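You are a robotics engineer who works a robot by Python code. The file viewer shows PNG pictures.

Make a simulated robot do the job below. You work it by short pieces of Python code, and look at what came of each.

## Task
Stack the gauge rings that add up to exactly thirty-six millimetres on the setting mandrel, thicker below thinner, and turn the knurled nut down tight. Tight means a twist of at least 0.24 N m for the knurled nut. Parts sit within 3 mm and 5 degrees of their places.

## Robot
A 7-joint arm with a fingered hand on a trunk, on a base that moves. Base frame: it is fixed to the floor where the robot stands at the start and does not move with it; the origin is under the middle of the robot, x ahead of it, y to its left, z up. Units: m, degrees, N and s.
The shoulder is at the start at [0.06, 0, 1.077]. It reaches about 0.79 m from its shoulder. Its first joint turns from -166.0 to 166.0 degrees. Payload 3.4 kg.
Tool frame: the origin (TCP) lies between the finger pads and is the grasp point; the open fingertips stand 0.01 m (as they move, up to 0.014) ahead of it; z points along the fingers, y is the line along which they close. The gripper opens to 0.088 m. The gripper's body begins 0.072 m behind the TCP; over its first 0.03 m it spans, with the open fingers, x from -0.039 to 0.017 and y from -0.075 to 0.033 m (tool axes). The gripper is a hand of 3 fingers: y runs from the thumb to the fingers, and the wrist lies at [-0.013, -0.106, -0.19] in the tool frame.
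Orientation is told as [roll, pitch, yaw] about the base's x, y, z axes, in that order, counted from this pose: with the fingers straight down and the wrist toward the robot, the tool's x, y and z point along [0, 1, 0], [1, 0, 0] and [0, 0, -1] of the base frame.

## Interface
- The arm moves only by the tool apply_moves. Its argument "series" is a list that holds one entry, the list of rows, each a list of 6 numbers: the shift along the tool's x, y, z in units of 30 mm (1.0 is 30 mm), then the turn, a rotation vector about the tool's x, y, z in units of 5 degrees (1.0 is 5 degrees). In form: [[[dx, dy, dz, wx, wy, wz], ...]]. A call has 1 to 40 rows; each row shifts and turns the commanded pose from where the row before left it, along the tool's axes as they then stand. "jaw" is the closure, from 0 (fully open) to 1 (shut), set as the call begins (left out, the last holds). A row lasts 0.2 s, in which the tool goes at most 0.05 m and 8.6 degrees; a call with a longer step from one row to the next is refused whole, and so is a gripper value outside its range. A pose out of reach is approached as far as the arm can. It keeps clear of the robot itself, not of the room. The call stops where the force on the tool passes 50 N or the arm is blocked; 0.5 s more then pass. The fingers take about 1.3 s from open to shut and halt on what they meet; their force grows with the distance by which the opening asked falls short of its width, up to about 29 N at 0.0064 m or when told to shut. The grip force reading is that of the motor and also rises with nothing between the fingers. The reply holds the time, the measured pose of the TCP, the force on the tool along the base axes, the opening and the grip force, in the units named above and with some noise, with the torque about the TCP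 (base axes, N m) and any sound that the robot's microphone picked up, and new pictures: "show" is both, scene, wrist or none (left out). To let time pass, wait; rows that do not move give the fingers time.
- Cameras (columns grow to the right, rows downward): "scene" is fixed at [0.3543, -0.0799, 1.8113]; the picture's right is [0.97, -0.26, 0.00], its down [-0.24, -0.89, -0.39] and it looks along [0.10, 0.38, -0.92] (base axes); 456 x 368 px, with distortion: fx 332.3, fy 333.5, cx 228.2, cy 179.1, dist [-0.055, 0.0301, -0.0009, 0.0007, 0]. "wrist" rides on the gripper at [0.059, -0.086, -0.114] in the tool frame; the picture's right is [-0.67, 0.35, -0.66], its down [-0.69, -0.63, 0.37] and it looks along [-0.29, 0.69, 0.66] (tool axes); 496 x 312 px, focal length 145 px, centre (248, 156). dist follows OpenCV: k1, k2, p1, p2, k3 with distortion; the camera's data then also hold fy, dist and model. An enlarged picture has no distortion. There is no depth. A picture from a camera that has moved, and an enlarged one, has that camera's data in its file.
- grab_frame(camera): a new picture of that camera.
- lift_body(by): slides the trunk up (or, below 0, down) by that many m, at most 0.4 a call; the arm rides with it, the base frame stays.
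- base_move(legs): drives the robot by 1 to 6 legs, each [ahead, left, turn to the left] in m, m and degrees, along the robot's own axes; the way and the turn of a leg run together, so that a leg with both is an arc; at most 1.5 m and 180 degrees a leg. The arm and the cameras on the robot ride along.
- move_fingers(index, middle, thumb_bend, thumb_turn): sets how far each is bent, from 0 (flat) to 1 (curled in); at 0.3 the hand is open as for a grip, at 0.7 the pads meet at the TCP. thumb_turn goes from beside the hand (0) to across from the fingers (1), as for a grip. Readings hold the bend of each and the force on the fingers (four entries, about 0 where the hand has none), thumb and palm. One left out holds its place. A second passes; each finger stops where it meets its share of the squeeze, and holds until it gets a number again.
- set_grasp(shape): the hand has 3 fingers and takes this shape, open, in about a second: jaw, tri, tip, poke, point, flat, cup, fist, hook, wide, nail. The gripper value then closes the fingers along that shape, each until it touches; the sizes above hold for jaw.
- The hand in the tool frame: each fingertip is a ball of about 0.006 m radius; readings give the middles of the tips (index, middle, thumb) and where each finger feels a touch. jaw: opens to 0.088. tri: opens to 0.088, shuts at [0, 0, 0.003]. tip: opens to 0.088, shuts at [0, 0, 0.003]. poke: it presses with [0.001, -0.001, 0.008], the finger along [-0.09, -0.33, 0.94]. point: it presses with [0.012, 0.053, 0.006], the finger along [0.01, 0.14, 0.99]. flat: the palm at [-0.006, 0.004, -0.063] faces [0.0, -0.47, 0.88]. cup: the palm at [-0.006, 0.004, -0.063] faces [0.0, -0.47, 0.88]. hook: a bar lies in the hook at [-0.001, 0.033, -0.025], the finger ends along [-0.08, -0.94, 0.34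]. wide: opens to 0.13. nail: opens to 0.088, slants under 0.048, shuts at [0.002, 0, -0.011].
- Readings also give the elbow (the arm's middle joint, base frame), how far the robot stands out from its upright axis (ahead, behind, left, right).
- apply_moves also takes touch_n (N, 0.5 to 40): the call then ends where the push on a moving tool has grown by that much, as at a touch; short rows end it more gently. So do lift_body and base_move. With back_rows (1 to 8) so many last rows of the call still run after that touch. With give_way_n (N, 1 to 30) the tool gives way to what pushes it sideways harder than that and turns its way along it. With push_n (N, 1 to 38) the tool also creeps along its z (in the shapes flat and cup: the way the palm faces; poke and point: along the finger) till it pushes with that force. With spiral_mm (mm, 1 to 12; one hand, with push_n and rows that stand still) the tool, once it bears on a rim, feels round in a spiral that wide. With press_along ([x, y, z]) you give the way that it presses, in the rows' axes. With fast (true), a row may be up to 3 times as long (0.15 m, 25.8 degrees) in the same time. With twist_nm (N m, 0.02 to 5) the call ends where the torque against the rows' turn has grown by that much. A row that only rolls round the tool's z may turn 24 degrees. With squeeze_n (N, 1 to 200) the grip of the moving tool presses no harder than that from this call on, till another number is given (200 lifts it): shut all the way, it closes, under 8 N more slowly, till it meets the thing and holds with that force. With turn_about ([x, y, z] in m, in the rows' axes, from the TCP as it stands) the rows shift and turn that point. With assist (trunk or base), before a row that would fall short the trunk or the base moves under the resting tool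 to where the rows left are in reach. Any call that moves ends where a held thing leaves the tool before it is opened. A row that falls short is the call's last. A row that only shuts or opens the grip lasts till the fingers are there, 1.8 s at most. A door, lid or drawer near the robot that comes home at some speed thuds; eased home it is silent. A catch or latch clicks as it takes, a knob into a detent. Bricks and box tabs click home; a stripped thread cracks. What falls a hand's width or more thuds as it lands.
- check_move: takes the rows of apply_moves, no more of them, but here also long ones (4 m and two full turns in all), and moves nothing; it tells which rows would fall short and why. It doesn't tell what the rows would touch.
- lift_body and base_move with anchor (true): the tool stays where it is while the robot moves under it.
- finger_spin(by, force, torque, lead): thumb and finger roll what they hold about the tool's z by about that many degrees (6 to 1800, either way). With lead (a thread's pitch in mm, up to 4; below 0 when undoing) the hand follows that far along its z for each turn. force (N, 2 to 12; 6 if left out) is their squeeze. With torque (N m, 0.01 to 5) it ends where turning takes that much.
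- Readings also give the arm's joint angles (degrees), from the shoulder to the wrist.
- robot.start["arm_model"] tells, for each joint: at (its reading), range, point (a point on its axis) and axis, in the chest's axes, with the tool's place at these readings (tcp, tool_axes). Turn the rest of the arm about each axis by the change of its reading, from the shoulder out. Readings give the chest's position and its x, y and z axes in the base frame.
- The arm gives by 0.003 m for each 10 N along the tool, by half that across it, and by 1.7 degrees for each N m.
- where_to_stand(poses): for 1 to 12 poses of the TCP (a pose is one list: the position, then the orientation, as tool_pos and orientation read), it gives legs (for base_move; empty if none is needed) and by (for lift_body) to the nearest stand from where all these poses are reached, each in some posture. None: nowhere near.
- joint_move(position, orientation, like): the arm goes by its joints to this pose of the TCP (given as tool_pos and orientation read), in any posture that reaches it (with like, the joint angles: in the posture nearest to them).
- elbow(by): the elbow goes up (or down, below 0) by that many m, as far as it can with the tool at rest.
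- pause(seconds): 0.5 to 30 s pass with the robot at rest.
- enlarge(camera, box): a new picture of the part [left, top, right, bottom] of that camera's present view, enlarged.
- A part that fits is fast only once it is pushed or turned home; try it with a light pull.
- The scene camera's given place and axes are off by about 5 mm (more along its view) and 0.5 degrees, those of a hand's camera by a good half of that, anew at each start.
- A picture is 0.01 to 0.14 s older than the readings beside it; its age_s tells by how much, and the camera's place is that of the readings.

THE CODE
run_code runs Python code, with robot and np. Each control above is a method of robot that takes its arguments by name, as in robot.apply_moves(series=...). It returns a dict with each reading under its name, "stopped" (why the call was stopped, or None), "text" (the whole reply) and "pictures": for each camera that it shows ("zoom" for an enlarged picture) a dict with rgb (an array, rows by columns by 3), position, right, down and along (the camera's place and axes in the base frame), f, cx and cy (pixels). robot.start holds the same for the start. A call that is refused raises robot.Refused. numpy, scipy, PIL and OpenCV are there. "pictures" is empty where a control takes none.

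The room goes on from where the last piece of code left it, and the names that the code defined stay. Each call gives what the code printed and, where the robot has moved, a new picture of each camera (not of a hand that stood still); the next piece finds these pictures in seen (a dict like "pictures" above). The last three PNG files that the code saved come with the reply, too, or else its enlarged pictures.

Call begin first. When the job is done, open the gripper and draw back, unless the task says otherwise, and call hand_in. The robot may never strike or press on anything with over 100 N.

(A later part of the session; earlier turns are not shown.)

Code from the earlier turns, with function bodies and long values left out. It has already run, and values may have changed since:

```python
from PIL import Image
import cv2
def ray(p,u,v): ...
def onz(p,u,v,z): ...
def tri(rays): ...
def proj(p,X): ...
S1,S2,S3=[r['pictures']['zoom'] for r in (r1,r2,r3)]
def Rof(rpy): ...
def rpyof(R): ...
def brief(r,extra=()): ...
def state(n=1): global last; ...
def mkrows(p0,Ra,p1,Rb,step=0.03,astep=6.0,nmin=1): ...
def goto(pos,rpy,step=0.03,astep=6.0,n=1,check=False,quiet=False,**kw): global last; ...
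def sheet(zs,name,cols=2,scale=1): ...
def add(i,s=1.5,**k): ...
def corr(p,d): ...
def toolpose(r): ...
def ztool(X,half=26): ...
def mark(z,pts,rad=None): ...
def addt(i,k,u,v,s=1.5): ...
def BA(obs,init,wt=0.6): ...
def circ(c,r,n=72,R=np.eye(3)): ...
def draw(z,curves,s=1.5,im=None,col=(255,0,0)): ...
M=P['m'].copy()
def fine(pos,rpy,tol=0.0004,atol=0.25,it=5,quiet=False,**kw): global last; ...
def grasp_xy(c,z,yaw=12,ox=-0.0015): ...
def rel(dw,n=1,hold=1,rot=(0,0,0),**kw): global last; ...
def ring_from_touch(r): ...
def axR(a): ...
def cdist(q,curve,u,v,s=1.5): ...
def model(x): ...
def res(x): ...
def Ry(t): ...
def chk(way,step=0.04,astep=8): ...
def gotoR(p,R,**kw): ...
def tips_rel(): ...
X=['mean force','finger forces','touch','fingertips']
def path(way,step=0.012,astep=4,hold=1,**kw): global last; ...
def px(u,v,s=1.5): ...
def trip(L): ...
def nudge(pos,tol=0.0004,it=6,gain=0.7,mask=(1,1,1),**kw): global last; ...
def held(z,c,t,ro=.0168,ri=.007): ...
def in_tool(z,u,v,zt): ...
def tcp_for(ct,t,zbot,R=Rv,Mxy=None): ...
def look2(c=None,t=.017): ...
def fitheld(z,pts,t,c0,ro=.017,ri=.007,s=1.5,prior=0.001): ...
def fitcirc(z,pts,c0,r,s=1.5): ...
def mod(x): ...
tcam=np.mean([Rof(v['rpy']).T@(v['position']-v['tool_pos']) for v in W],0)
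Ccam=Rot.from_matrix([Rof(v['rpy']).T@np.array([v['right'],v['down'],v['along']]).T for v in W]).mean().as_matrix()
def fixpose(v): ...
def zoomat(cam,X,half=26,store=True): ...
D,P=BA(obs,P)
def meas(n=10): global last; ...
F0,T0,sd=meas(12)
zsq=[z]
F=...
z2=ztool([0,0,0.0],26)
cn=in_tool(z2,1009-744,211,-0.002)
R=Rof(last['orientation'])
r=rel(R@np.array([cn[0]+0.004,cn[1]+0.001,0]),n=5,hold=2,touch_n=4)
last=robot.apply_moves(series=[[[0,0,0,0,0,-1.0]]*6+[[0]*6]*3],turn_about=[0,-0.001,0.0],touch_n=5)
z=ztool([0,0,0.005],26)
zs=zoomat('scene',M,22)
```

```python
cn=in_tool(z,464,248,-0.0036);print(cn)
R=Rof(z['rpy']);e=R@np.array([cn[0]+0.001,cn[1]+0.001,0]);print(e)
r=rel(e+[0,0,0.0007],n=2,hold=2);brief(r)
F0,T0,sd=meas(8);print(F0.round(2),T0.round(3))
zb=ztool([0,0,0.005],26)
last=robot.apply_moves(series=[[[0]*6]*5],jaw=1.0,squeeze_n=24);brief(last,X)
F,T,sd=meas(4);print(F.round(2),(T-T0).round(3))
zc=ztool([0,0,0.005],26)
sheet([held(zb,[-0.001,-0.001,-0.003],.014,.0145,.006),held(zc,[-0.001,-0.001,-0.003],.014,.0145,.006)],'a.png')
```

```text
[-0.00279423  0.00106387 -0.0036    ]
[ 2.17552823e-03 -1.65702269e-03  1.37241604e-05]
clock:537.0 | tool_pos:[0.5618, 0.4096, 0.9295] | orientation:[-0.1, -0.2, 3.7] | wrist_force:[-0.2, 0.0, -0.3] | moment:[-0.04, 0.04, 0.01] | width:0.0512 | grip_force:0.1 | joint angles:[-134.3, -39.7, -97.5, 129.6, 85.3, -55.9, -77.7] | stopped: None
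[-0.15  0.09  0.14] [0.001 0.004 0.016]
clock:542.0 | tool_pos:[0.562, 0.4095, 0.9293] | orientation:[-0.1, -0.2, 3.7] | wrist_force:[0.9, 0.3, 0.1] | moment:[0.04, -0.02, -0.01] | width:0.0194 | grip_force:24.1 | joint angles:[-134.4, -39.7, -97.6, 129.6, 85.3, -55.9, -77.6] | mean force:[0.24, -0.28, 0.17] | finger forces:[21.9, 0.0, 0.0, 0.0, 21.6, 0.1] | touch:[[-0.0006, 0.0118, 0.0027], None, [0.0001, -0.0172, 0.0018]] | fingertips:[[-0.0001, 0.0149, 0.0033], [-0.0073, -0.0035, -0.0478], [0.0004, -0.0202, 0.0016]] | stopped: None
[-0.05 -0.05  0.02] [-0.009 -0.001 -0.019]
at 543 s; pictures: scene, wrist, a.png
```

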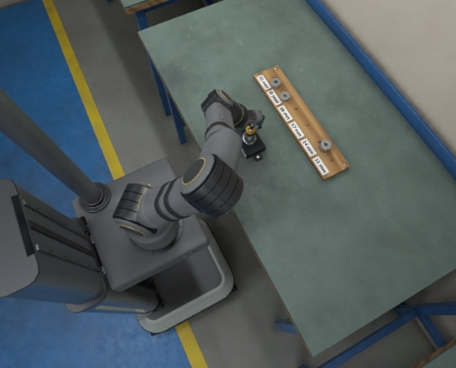

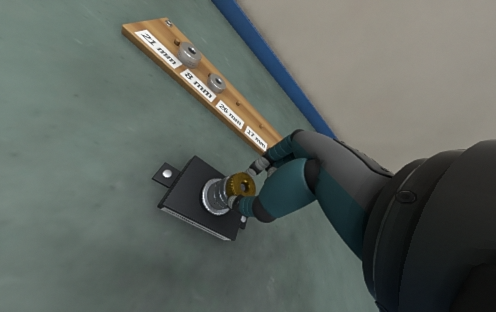

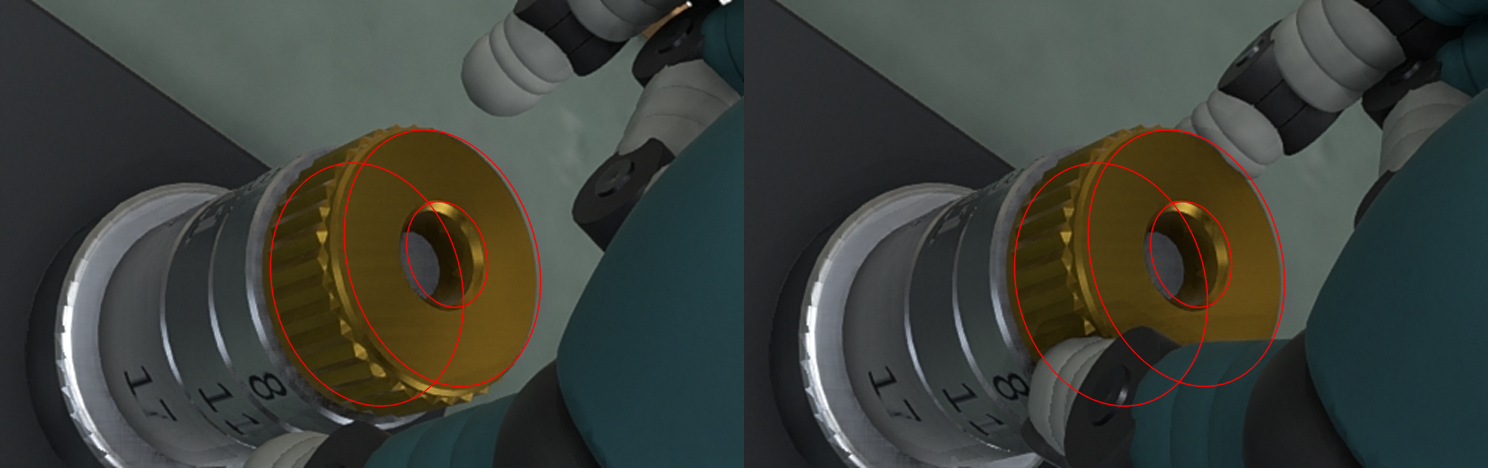

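```python
for k in range(14):
    last=robot.apply_moves(series=[[[0,0,0,0,0,0.25]]*2+[[0]*6]],turn_about=[-0.0006,-0.001,0.0])
    st=last['stopped'];m0=last['moment'][2]
    F,T,sd=meas(3)
    print(k,last['orientation'][2],F.round(1),m0,(T-T0).round(3),last['grip_force'],last.get('touch'),st,[l for l in last['text'].split('\n') if 'sound' in l or 'crack' in l])
    if (T-T0)[2]>=0.335 or st or np.linalg.norm(F)>10: break
F,T,sd=meas(5);print('hold',F.round(1),(T-T0).round(3))
zd=ztool([0,0,0.005],26)
last=robot.apply_moves(series=[[[0]*6]*3],jaw=0.42);brief(last,X)
sheet([zc,zd],'a.png',scale=1.5)
```

```text
0 1.3 [ 0.9 -0.3  0.3] 0.02 [-0.008 -0.057  0.034] 24.2 [[0.0, 0.0128, 0.0039], None, [-0.001, -0.0169, 0.0013]] None []
1 -1.0 [-0.3  3.3 -0.7] 0.09 [ 0.009 -0.014  0.07 ] 24.1 [[-0.0003, 0.0113, 0.003], None, [-0.0007, -0.0169, 0.0023]] None []
2 -3.3 [1.8 3.4 0.1] 0.15 [ 0.019 -0.037  0.147] 23.7 [[0.0007, 0.0131, 0.0032], None, [-0.0009, -0.0172, 0.0023]] None []
3 -5.9 [0.3 2.4 0.3] 0.18 [ 0.019 -0.014  0.204] 24.4 [[0.0, 0.0125, 0.0031], None, [-0.0005, -0.0179, 0.0011]] None []
4 -8.4 [ 1.8  0.8 -0.3] 0.28 [ 0.009 -0.037  0.277] 24.3 [[0.0004, 0.0133, 0.0023], None, [-0.001, -0.0176, 0.0018]] None []
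5 -10.7 [2.1 0.3 0.1] 0.3 [ 0.002 -0.047  0.32 ] 24.1 [[0.0004, 0.0131, 0.0031], None, [-0.0002, -0.0166, 0.0021]] None []
6 -13.2 [ 1.8 -0.2  0.1] 0.36 [-0.005 -0.04   0.334] 24.1 [[-0.0003, 0.0132, 0.0036], None, [0.001, -0.0175, 0.0016]] None []
7 -15.6 [1.8 0.3 0.2] 0.35 [ 0.022 -0.02   0.344] 23.6 [[-0.0005, 0.013, 0.0035], None, [0.0006, -0.0167, 0.0024]] None []
hold [ 2.2  0.  -0. ] [ 0.005 -0.026  0.35 ]
clock:560.8 | tool_pos:[0.5622, 0.4081, 0.9293] | orientation:[0.0, -0.1, -16.2] | wrist_force:[0.0, 0.5, -0.4] | moment:[0.0, 0.02, 0.03] | width:0.0506 | grip_force:0.0 | joint angles:[-145.5, -39.4, -103.2, 123.9, 92.4, -68.5, -62.5] | mean force:[0.48, 0.2, -0.22] | finger forces:[0.0, 0.1, 0.0, 0.0, 0.1, 0.1] | touch:None | fingertips:[[-0.0008, 0.0306, 0.0029], [-0.0086, -0.0033, -0.0398], [0.0, -0.0318, 0.0019]] | stopped: None
at 561 s; pictures: scene, wrist, a.png
```

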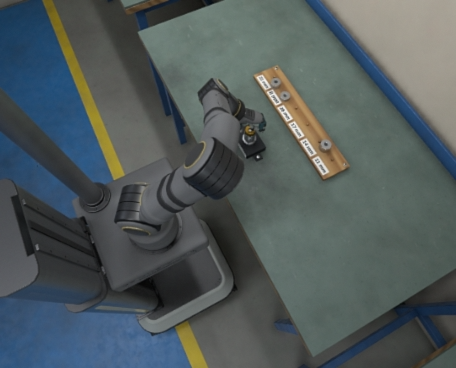

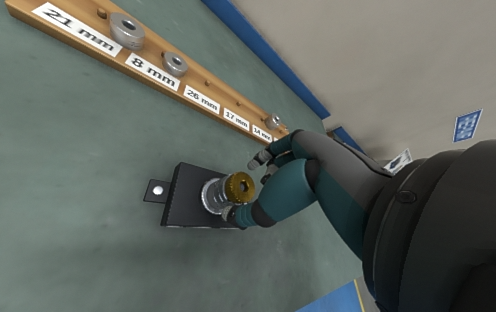

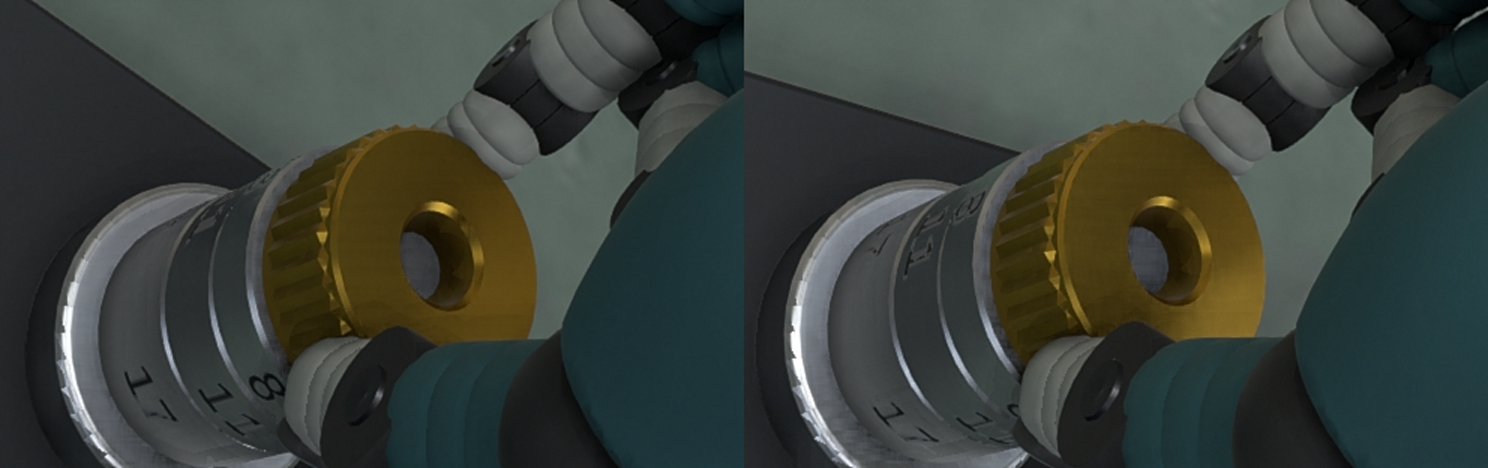

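```python
r=rel([0,0,0.02],n=4,hold=0);r=rel([0,0,0.05],n=3);brief(r)
zt=zoomat('wrist',M-[0,0,0.02],30)
Rs=Rof([0,0,12])@Ry(-45)
way=[([0.56,0.28,1.0],Rof([0,0,12])),([0.64,0.26,0.97],Rs)]
q0=Rof([0,0,12])
# camera on the robot's side of the mandrel, hand past it on the right
Rs=Rof([0,0,40])@Ry(-45)
pc=np.array([0.60,0.25,0.90])
for Rs,pc in [(Rof([0,0,-20])@Ry(-45),np.array([0.60,0.54,0.905]))]:
    way=[([0.58,0.52,1.0],Rof([0,0,-20])),(pc+[0,0,0.06],Rs),(pc,Rs)]
    print(chk(way));print('cam',pc+Rs@tcam,'wrist',pc+Rs@np.array([-0.013,-0.106,-0.19]))
```

```text
clock:563.2 | tool_pos:[0.5629, 0.4069, 0.9974] | orientation:[0.0, -0.1, -16.2] | wrist_force:[-1.0, -0.3, -0.2] | moment:[-0.01, 0.01, -0.01] | width:0.0506 | grip_force:0.1 | joint angles:[-135.6, -34.5, -89.6, 119.8, 102.5, -72.5, -73.2] | stopped: None
would fall short: row 1, 2, 3, 4 (row 1: joint 1 at its end (1 is at the shoulder); short by 0.021 m and 1.0 degrees; no clear posture reaches the last pose from here; it does with the base 0.1 m ahead and 0.0 to the left; it does with the tool turned by [28.0, -10.0, 0.0] degrees about the base axes; with assist the robot looks for a place from which the rows are in reach)
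fingertips at the last pose, as now bent (base frame): [[0.628, 0.529, 0.905], [0.604, 0.564, 0.941], [0.569, 0.551, 0.906]]
cam [0.56167588 0.68440661 0.94507649] wrist [0.54319911 0.69386409 1.04854268]
at 563 s; pictures: scene, wrist, 851_zoom.png
```

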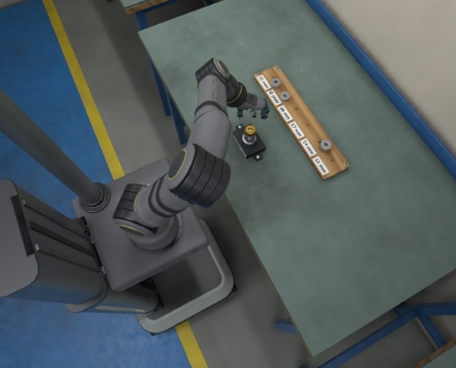

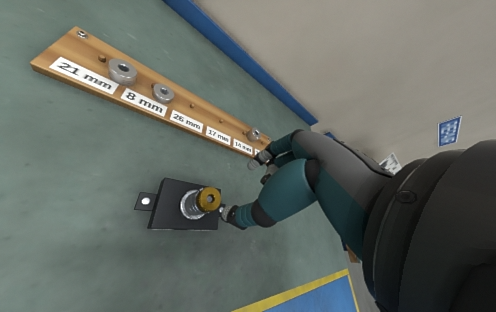

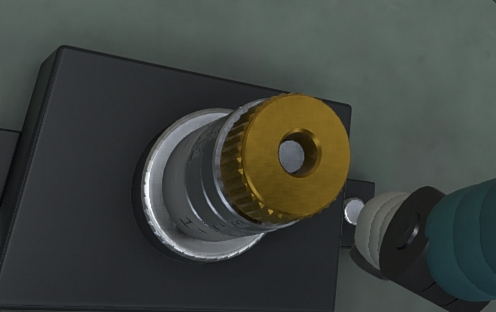

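```python
Xc=np.array([0.5612,0.408,0.91])
for yaw,tilt,pitch,pc in [(40,0,0,[0.60,0.20,0.885]),(60,0,0,[0.60,0.22,0.885]),(60,-25,0,[0.60,0.22,0.885]),(75,-35,0,[0.60,0.22,0.885]),(60,-40,0,[0.62,0.22,0.885]),(40,-30,0,[0.64,0.22,0.885])]:
    Rs=Rof([0,0,yaw])@Ry(tilt);pc=np.array(pc);C=Rs@Ccam
    q=dict(position=pc+Rs@tcam,right=C[:,0],down=C[:,1],along=C[:,2],f=145,cx=248,cy=156)
    way=[([0.60,0.24,1.0],Rof([0,0,12])),(pc+[0,0,0.07],Rs),(pc,Rs)]
    print(yaw,tilt,q['position'].round(3),'wrist',(pc+Rs@np.array([-0.013,-0.106,-0.19])).round(3),proj(q,Xc).round(),chk(way)[:90])
```

```text
40 0 [0.497 0.19  1.   ] wrist [0.527 0.122 1.075] [176.  -5.] would fall short: row 4, 5 (row 4: joint 2, 7 at its end (1 is at the shoulder); short by 
60 0 [0.507 0.175 1.   ] wrist [0.558 0.122 1.075] [229.  40.] would fall short: row 4, 5 (row 4: joint 2, 7 at its end (1 is at the shoulder); short by 
60 -25 [0.469 0.197 0.965] wrist [0.488 0.162 1.063] [268.  19.] would fall short: row 5, 6 (row 5: joint 7 at its end (1 is at the shoulder); short by 0.0
75 -35 [0.468 0.167 0.946] wrist [0.478 0.143 1.048] [291.  56.] would fall short: row 4, 5 (row 4: joint 7 at its end (1 is at the shoulder); short by 0.0
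60 -40 [0.475 0.205 0.936] wrist [0.47  0.184 1.039] [299.  -8.] every row is in reach
fingertips at the last pose, as now bent (base frame): [[0.636, 0.24
40 -30 [0.505 0.248 0.955] wrist [0.505 0.216 1.056] [ 223. -172.] every row is in reach
fingertips at the last pose, as now bent (base frame): [[0.664, 0.24
at 563 s; pictures: scene, wrist
```

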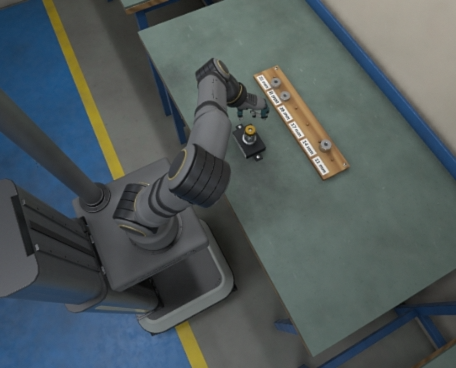

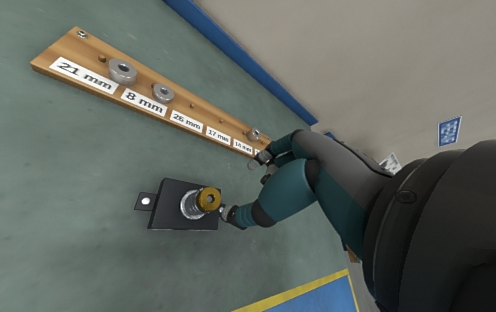

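```python
done=False
for yaw,tilt,pc in [(70,-40,[0.62,0.22,0.895]),(68,-42,[0.62,0.20,0.895]),(65,-40,[0.61,0.18,0.895]),(60,-40,[0.60,0.15,0.895]),(62,-40,[0.62,0.12,0.895])]:
    Rs=Rof([0,0,yaw])@Ry(tilt);pc=np.array(pc);C=Rs@Ccam
    q=dict(position=pc+Rs@tcam,right=C[:,0],down=C[:,1],along=C[:,2],f=145,cx=248,cy=156)
    way=[([0.60,0.24,1.0],Rof([0,0,12])),(pc+[0,0,0.07],Rs),(pc,Rs)]
    t=chk(way);uv=proj(q,Xc);print(yaw,tilt,uv.round(),t[:70])
    if 'every row' in t and uv[1]>22:
        r=path(way[:2],step=0.025,astep=6);brief(r,['elbow'])
        if not r['stopped']:
            r=path(way[2:],step=0.01,touch_n=4,hold=2);brief(r,['elbow'])
        done=True;break
if done:
    zv=zoomat('wrist',Xc,26)
    Image.fromarray(draw(zv,[],s=2.5)).save('a.png')
```

```text
70 -40 [289.  27.] every row is in reach
fingertips at the last pose, as now bent (base f
clock:567.5 | tool_pos:[0.6192, 0.2204, 0.9671] | orientation:[-40.2, -0.1, 70.0] | wrist_force:[0.2, -0.6, 0.5] | moment:[0.01, 0.01, -0.01] | width:0.0506 | grip_force:0.0 | joint angles:[-71.8, -38.1, -84.8, 141.2, 73.4, -4.5, -173.7] | elbow:[0.2418, 0.0319, 1.2828] | stopped: None
clock:571.1 | tool_pos:[0.6201, 0.2203, 0.8935] | orientation:[-39.6, -0.2, 69.7] | wrist_force:[-0.1, 1.0, -0.5] | moment:[-0.01, 0.01, -0.01] | width:0.0506 | grip_force:0.1 | joint angles:[-84.3, -58.8, -102.4, 141.3, 38.8, -18.7, -158.3] | elbow:[0.2832, -0.0289, 1.2052] | stopped: None
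at 571 s; pictures: scene, wrist, a.png
```

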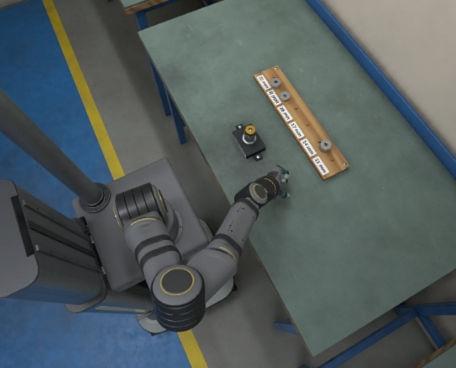

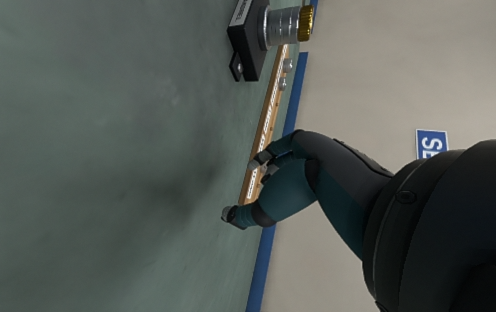

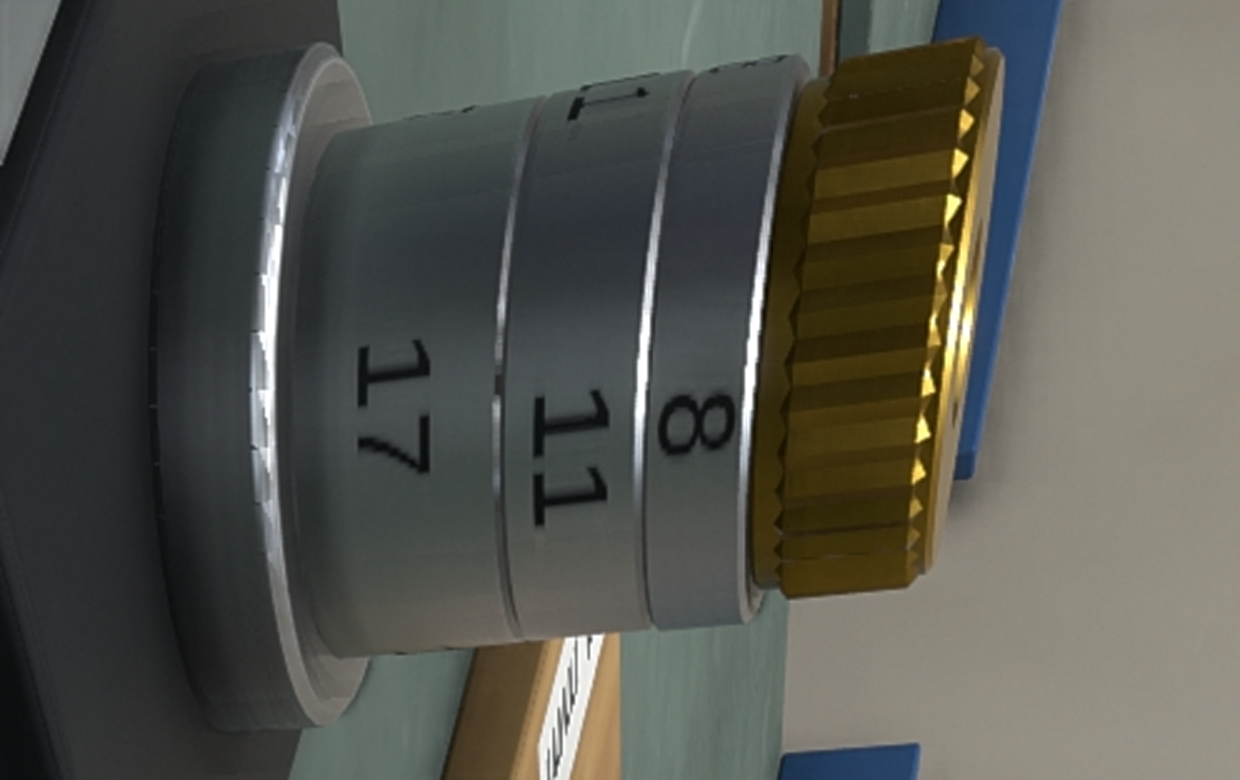

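```python
q=corr(zv,D);dirc=q['position'][:2]-Xc[:2];dirc/=np.linalg.norm(dirc)
def hz(u,v):
    o,d=ray(q,*px(u,v,2.5));oc=o[:2]-Xc[:2];A=d[:2]@d[:2];B=2*oc@d[:2];Cc=oc@oc-0.017**2
    t=(-B-np.sqrt(B*B-4*A*Cc))/(2*A);return (o+t*d)[2]
h=[hz(*uv) for uv in [(291,380),(501,380),(645,380),(753,380)]];print(np.round(np.diff(h)*1000,1),round((h[-1]-h[0])*1000,1))
r=rel([0,0,0.09],n=5);brief(r)
r=path([([0.58,0.18,1.08],Rof([0,0,12]))],step=0.025,astep=6);brief(r)
last=robot.set_grasp(shape='jaw');last=robot.apply_moves(series=[[[0]*6]*3],jaw=0.0);brief(last)
f1=robot.enlarge(camera='scene',box=[240,55,360,190])['pictures']['zoom']
f2=robot.enlarge(camera='scene',box=[220,110,280,170])['pictures']['zoom']
f3=robot.enlarge(camera='scene',box=[250,62,310,112])['pictures']['zoom']
f4=robot.enlarge(camera='scene',box=[295,125,355,180])['pictures']['zoom']
sheet([f1,f3,f4,f2,S1,S3],'a.png',cols=3)
```

```text
[16.7 10.9  8. ] 35.6
clock:572.8 | tool_pos:[0.6191, 0.2228, 0.9839] | orientation:[-39.6, 0.0, 69.9] | wrist_force:[0.6, -0.1, -0.2] | moment:[-0.04, 0.01, 0.01] | width:0.0506 | grip_force:0.1 | joint angles:[-65.2, -28.4, -78.7, 139.7, 48.5, 4.3, -141.7] | stopped: None
clock:575.6 | tool_pos:[0.5805, 0.1777, 1.0783] | orientation:[-0.4, -0.2, 12.0] | wrist_force:[-0.5, -0.2, 0.0] | moment:[0.0, -0.01, -0.02] | width:0.0506 | grip_force:0.0 | joint angles:[12.5, -17.9, -8.9, 125.9, 16.1, 37.8, -31.4] | stopped: None
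clock:577.2 | tool_pos:[0.5805, 0.1779, 1.0783] | orientation:[-0.4, -0.2, 12.0] | wrist_force:[-0.1, 0.7, -0.5] | moment:[0.01, -0.01, -0.03] | width:0.087 | grip_force:0.0 | joint angles:[12.5, -17.9, -8.9, 125.9, 16.1, 37.8, -31.4] | stopped: None
at 577 s; pictures: scene, wrist, a.png
```

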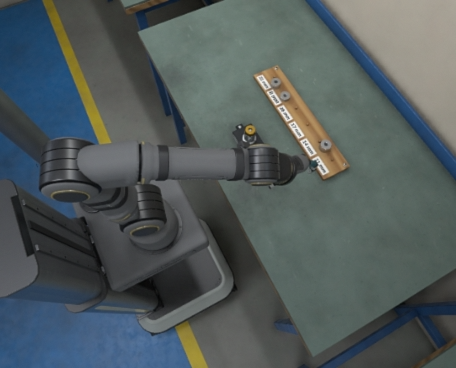

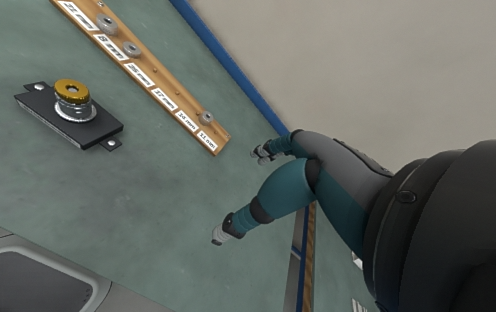

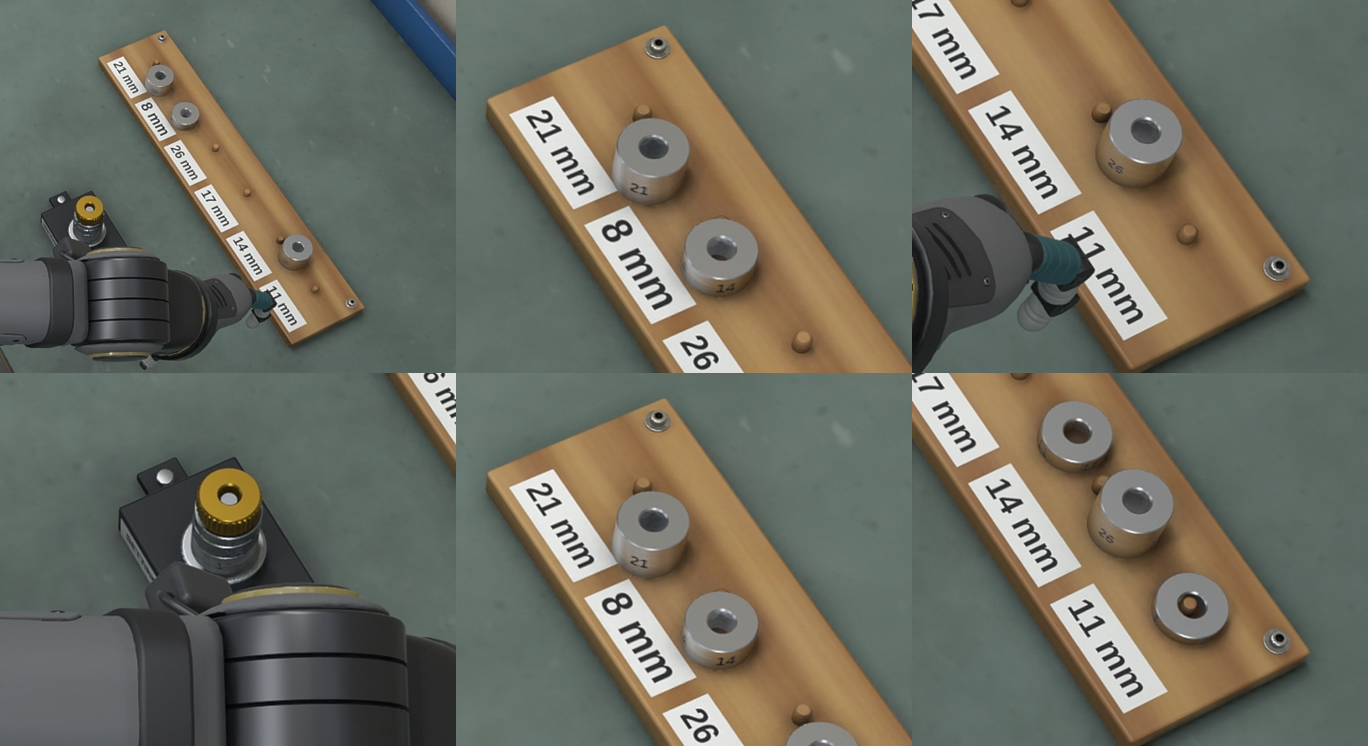

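Request:
hand_in()

```text
Handed in.
```

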